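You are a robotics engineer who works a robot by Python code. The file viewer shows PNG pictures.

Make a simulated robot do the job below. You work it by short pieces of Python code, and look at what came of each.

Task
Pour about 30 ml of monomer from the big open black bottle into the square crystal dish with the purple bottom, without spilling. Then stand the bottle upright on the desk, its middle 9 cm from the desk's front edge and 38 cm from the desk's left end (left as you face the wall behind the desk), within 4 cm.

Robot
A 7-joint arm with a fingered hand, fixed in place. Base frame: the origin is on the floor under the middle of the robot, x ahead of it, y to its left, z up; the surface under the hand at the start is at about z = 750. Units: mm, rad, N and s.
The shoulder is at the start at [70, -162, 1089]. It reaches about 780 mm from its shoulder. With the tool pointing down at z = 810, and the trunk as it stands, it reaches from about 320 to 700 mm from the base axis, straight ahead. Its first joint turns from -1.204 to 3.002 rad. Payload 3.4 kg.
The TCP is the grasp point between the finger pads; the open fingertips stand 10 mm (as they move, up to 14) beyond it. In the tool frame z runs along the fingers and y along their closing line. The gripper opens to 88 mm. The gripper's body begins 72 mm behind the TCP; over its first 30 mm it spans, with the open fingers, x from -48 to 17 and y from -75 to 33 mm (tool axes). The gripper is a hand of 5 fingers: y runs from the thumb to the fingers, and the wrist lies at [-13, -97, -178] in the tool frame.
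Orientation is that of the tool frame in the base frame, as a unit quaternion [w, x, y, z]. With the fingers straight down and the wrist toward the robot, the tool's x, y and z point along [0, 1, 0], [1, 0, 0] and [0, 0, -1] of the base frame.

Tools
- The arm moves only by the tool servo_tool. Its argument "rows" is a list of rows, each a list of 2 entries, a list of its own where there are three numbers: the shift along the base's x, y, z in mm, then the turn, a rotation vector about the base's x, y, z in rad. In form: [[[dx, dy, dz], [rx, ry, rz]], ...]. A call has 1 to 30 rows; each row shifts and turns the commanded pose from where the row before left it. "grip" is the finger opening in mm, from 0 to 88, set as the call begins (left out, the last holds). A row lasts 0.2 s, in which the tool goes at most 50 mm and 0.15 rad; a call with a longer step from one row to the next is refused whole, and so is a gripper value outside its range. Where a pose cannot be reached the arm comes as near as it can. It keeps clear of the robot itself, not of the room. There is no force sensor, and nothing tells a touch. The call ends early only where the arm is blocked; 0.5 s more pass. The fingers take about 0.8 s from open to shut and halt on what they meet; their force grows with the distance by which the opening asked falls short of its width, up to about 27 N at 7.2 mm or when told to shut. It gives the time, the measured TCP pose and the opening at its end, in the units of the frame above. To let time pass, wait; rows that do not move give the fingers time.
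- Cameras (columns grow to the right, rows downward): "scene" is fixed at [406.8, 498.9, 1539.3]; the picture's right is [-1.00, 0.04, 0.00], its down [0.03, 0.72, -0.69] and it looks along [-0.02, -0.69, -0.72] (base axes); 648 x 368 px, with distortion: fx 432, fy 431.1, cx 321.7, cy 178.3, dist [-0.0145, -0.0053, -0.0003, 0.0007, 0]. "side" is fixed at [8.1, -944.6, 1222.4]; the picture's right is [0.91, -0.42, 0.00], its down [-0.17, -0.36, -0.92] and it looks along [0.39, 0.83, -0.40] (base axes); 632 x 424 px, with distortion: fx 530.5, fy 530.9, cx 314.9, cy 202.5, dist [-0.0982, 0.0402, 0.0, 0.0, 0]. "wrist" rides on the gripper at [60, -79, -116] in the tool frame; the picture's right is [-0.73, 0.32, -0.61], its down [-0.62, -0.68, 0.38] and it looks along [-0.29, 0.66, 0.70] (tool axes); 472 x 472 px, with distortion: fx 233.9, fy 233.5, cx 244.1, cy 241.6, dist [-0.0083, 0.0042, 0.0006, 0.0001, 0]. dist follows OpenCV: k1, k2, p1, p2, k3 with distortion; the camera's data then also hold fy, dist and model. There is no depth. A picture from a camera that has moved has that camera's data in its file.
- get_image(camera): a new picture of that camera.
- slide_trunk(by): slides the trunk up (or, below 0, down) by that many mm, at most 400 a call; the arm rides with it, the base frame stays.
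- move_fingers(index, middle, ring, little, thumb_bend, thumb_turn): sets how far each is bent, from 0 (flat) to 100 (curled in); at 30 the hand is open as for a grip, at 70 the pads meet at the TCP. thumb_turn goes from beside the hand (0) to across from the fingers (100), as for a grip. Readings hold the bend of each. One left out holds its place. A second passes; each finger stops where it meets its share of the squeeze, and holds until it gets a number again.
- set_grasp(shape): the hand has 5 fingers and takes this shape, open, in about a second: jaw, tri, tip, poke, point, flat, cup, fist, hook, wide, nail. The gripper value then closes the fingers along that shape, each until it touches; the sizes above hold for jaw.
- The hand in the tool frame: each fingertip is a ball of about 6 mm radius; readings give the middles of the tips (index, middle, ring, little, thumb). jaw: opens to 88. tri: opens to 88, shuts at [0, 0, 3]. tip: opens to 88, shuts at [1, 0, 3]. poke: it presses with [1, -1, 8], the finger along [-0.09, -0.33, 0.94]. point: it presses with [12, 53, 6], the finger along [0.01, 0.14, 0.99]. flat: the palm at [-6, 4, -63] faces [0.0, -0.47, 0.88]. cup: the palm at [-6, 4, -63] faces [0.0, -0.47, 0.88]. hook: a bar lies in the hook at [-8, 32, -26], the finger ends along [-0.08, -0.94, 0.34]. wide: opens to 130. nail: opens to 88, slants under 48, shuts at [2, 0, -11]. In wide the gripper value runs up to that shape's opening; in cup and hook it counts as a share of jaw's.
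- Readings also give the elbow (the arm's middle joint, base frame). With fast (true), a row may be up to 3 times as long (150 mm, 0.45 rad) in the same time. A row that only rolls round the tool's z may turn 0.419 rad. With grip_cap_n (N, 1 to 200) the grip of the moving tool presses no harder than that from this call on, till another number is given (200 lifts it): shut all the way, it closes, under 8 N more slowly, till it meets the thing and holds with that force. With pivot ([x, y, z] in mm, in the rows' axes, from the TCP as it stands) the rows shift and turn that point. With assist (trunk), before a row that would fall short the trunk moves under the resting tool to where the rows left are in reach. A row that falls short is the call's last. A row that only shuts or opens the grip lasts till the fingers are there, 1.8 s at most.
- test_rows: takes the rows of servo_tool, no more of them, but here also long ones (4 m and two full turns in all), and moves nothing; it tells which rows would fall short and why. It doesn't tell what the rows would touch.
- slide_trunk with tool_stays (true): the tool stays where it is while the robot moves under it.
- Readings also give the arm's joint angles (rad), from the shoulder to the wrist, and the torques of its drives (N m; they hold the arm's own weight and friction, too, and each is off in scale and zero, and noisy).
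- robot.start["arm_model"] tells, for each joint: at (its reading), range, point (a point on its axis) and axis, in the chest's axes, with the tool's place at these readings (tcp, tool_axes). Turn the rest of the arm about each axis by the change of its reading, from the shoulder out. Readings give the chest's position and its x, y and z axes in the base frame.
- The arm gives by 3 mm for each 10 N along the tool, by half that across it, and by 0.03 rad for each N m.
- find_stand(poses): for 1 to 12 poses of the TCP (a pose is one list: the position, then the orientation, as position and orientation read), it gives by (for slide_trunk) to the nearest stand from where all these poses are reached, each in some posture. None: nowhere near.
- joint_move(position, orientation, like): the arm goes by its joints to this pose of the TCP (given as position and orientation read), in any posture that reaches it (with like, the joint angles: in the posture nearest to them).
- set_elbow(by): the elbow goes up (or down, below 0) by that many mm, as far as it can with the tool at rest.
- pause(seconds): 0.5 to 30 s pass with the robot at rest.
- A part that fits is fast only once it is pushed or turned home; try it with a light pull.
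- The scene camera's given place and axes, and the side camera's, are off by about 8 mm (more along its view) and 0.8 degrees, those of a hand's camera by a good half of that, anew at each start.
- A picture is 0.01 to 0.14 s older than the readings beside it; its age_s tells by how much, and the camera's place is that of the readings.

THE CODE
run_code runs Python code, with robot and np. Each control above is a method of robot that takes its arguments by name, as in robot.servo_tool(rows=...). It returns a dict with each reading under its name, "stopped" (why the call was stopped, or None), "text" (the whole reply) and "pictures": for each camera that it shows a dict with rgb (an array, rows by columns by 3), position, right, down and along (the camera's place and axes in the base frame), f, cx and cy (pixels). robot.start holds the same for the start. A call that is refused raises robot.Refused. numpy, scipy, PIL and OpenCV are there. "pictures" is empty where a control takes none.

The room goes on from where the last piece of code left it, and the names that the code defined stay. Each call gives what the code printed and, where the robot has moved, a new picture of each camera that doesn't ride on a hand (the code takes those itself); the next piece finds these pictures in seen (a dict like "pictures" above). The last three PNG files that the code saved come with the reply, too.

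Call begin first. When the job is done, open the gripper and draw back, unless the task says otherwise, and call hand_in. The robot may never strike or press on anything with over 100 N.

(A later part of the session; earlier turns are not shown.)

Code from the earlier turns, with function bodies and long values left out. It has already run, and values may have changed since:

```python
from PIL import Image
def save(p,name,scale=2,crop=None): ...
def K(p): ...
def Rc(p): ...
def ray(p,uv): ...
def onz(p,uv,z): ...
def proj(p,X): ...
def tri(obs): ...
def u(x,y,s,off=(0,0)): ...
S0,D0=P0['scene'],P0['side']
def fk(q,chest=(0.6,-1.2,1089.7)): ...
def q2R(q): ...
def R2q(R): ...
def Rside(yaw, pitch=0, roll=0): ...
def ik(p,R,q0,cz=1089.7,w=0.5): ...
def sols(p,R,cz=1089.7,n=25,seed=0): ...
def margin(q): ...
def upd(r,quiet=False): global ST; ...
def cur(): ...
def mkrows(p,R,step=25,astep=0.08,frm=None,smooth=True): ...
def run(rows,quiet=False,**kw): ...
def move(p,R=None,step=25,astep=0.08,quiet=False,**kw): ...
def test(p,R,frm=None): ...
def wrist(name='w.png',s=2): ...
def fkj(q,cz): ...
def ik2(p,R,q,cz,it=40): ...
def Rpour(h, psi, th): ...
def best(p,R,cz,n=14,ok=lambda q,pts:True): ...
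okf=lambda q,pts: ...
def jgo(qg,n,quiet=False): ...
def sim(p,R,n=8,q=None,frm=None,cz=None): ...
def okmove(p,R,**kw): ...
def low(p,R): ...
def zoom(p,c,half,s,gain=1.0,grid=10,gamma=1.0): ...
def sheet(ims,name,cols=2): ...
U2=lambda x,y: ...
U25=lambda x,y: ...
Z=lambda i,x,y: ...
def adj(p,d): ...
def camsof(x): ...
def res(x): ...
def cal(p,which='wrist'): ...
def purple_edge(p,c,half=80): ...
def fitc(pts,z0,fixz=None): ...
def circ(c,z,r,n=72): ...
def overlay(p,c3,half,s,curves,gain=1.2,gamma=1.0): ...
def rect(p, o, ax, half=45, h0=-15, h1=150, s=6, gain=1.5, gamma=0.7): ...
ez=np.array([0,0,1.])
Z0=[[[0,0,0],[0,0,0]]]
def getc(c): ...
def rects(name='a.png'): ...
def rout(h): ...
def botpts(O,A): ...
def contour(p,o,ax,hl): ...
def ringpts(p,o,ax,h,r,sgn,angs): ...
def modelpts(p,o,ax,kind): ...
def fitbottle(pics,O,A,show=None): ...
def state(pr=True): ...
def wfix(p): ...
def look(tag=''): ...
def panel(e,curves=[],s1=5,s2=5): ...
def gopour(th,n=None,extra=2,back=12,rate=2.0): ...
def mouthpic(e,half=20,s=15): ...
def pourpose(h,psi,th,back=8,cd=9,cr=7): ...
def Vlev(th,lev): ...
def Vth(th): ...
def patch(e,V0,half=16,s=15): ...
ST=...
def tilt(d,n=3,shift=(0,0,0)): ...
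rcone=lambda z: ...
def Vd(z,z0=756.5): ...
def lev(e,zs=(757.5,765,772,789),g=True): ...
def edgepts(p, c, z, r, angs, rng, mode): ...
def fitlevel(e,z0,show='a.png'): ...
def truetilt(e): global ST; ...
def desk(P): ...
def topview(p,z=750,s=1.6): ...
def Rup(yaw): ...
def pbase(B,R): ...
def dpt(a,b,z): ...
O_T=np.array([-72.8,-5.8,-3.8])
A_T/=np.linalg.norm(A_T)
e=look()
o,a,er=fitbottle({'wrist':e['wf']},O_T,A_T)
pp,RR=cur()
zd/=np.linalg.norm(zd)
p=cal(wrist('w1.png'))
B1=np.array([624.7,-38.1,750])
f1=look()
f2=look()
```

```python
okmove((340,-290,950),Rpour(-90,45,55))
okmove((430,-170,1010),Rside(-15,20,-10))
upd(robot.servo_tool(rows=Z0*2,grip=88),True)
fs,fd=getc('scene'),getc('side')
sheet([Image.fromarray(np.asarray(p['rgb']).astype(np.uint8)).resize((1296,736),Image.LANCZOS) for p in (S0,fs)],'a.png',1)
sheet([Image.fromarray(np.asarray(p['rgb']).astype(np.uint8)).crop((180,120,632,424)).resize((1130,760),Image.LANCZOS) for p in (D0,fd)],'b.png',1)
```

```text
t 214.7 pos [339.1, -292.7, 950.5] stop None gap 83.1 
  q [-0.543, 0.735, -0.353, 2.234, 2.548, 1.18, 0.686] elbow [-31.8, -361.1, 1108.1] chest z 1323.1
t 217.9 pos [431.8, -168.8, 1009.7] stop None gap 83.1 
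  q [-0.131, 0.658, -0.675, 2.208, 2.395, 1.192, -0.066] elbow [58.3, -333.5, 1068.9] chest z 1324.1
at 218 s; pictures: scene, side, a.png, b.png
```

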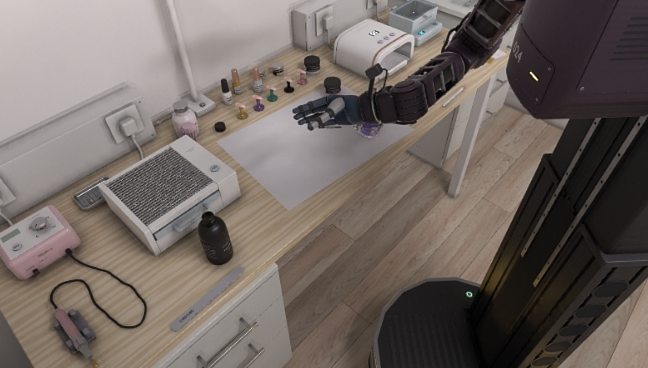

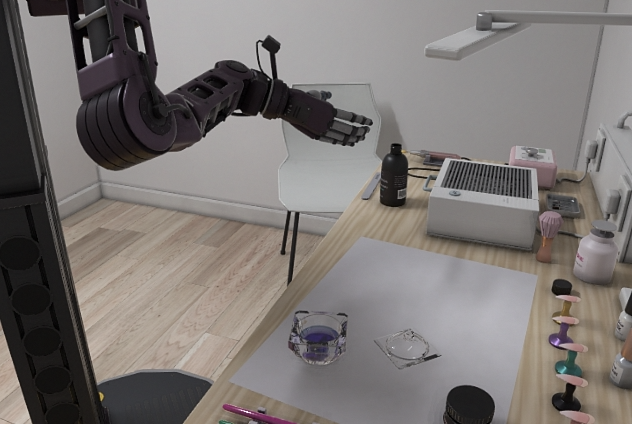

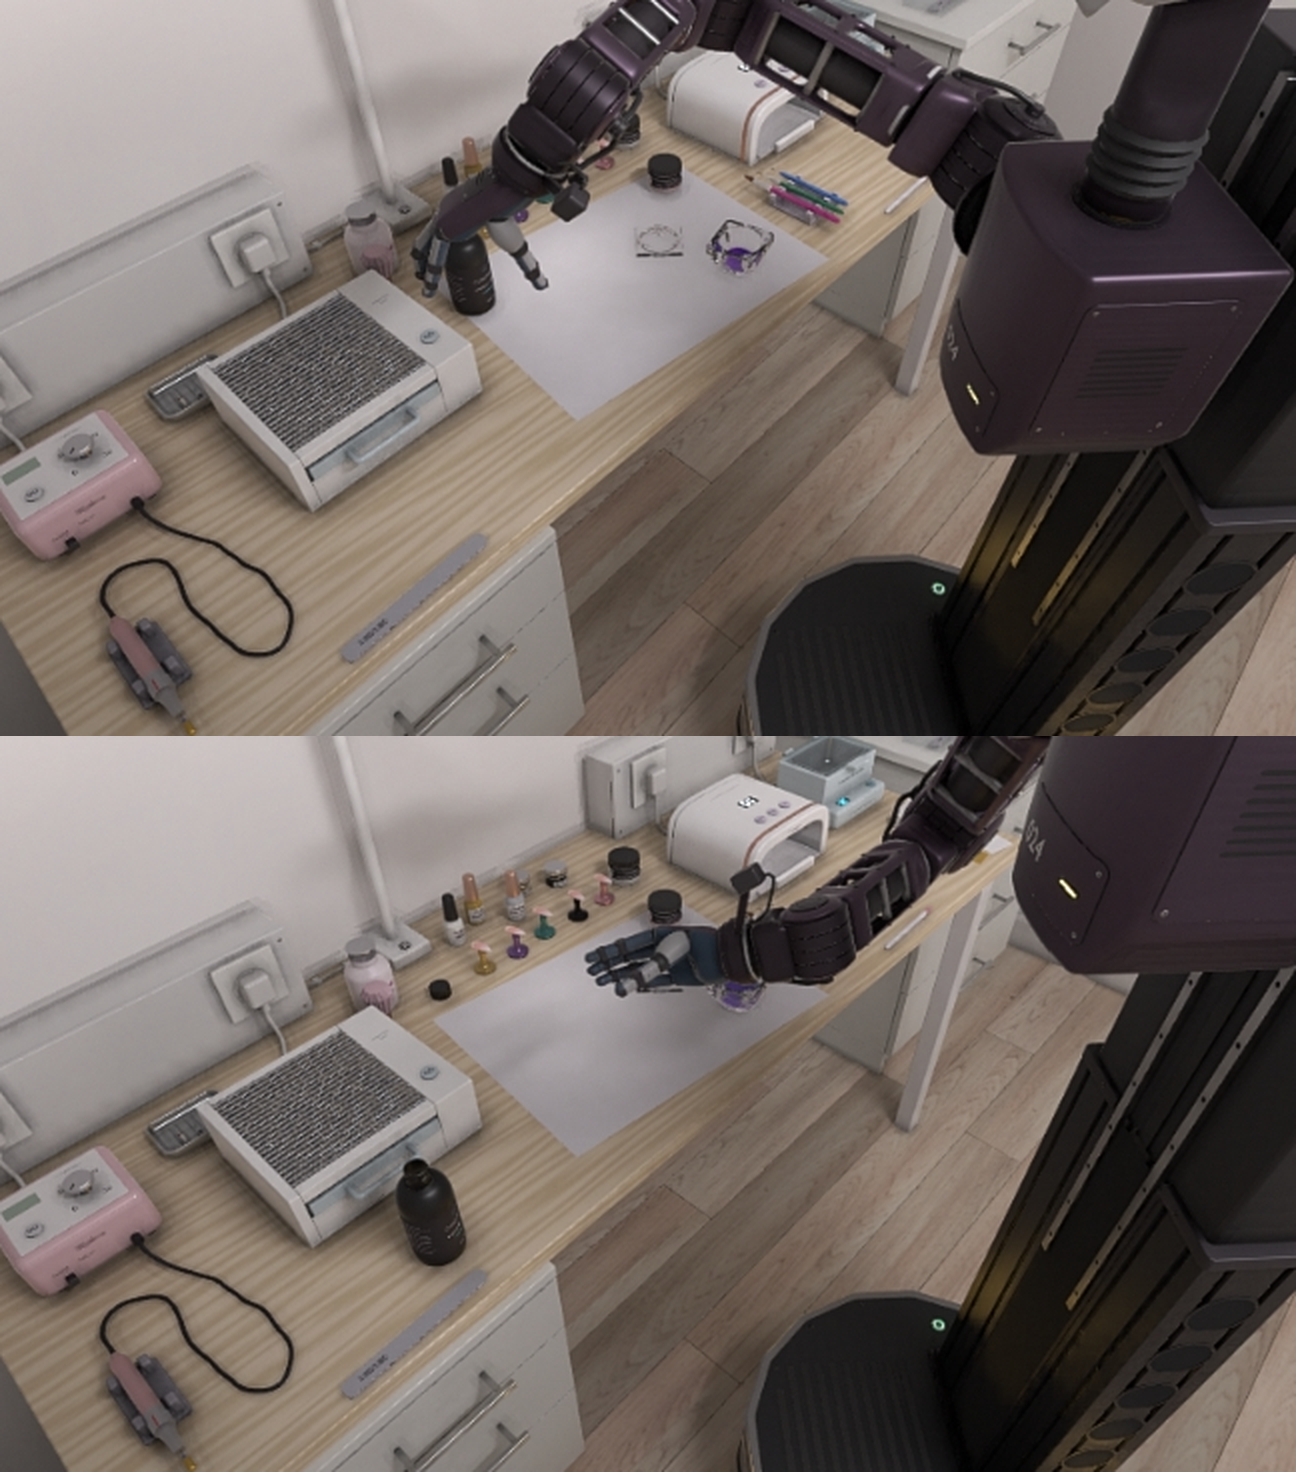

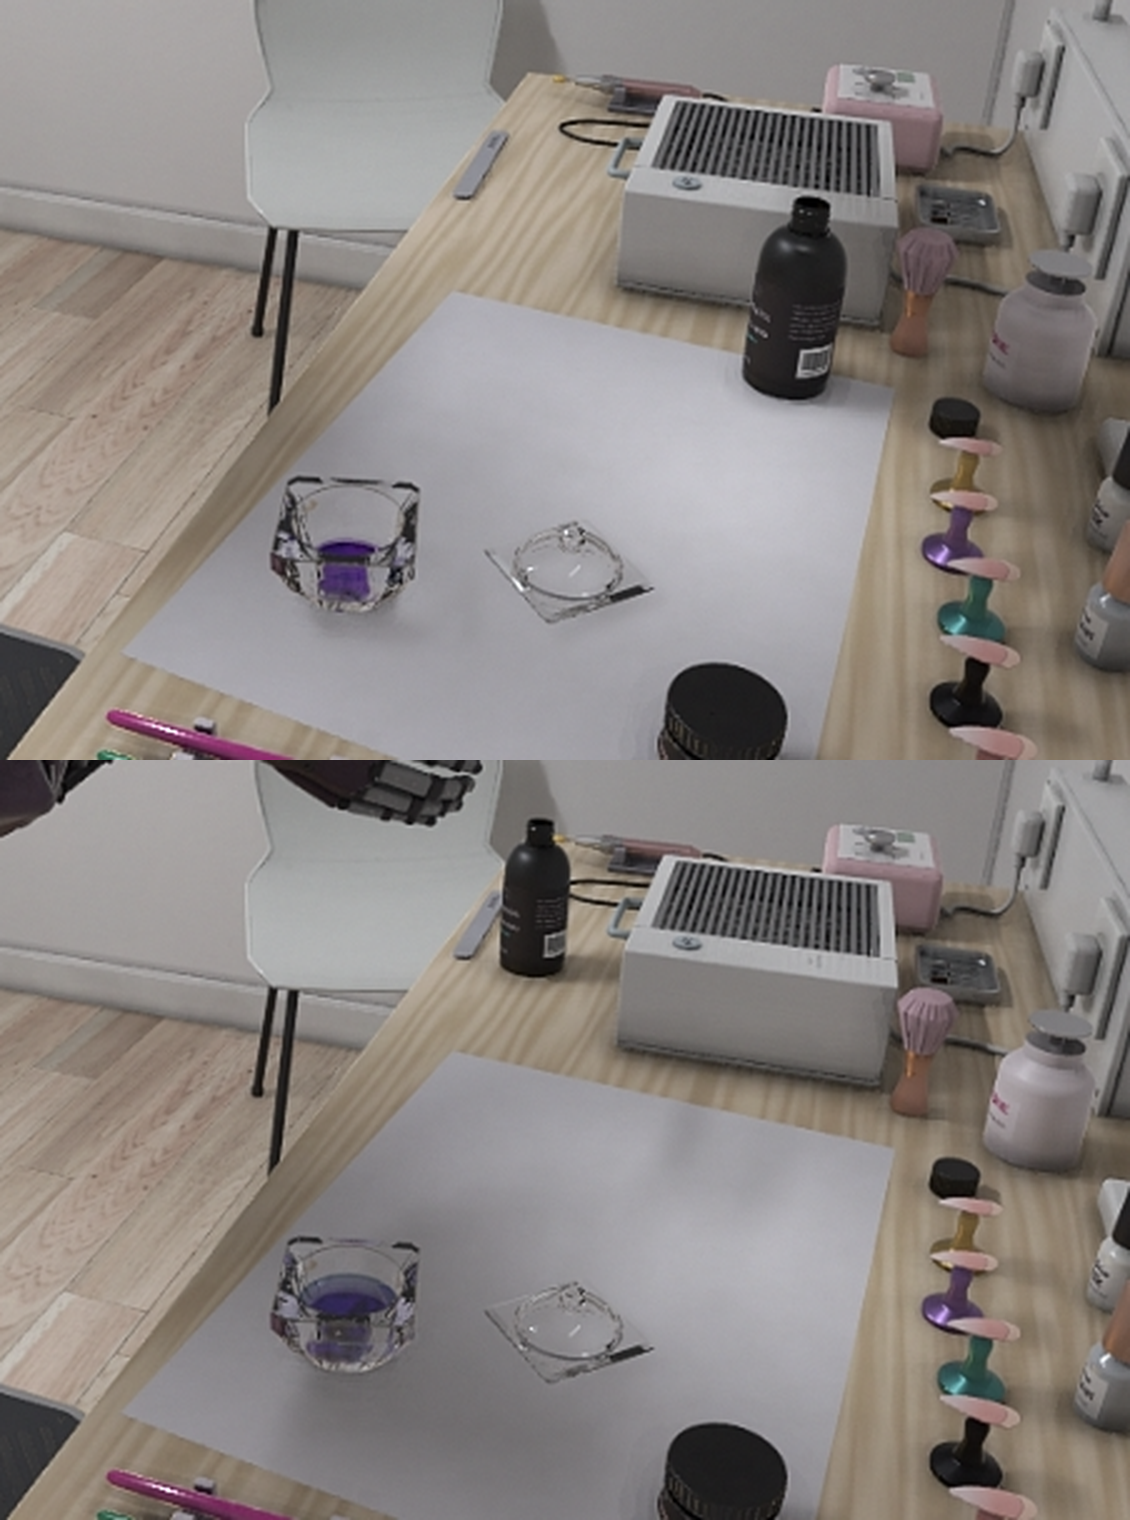

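Request:
hand_in()

```text
Handed in.
```

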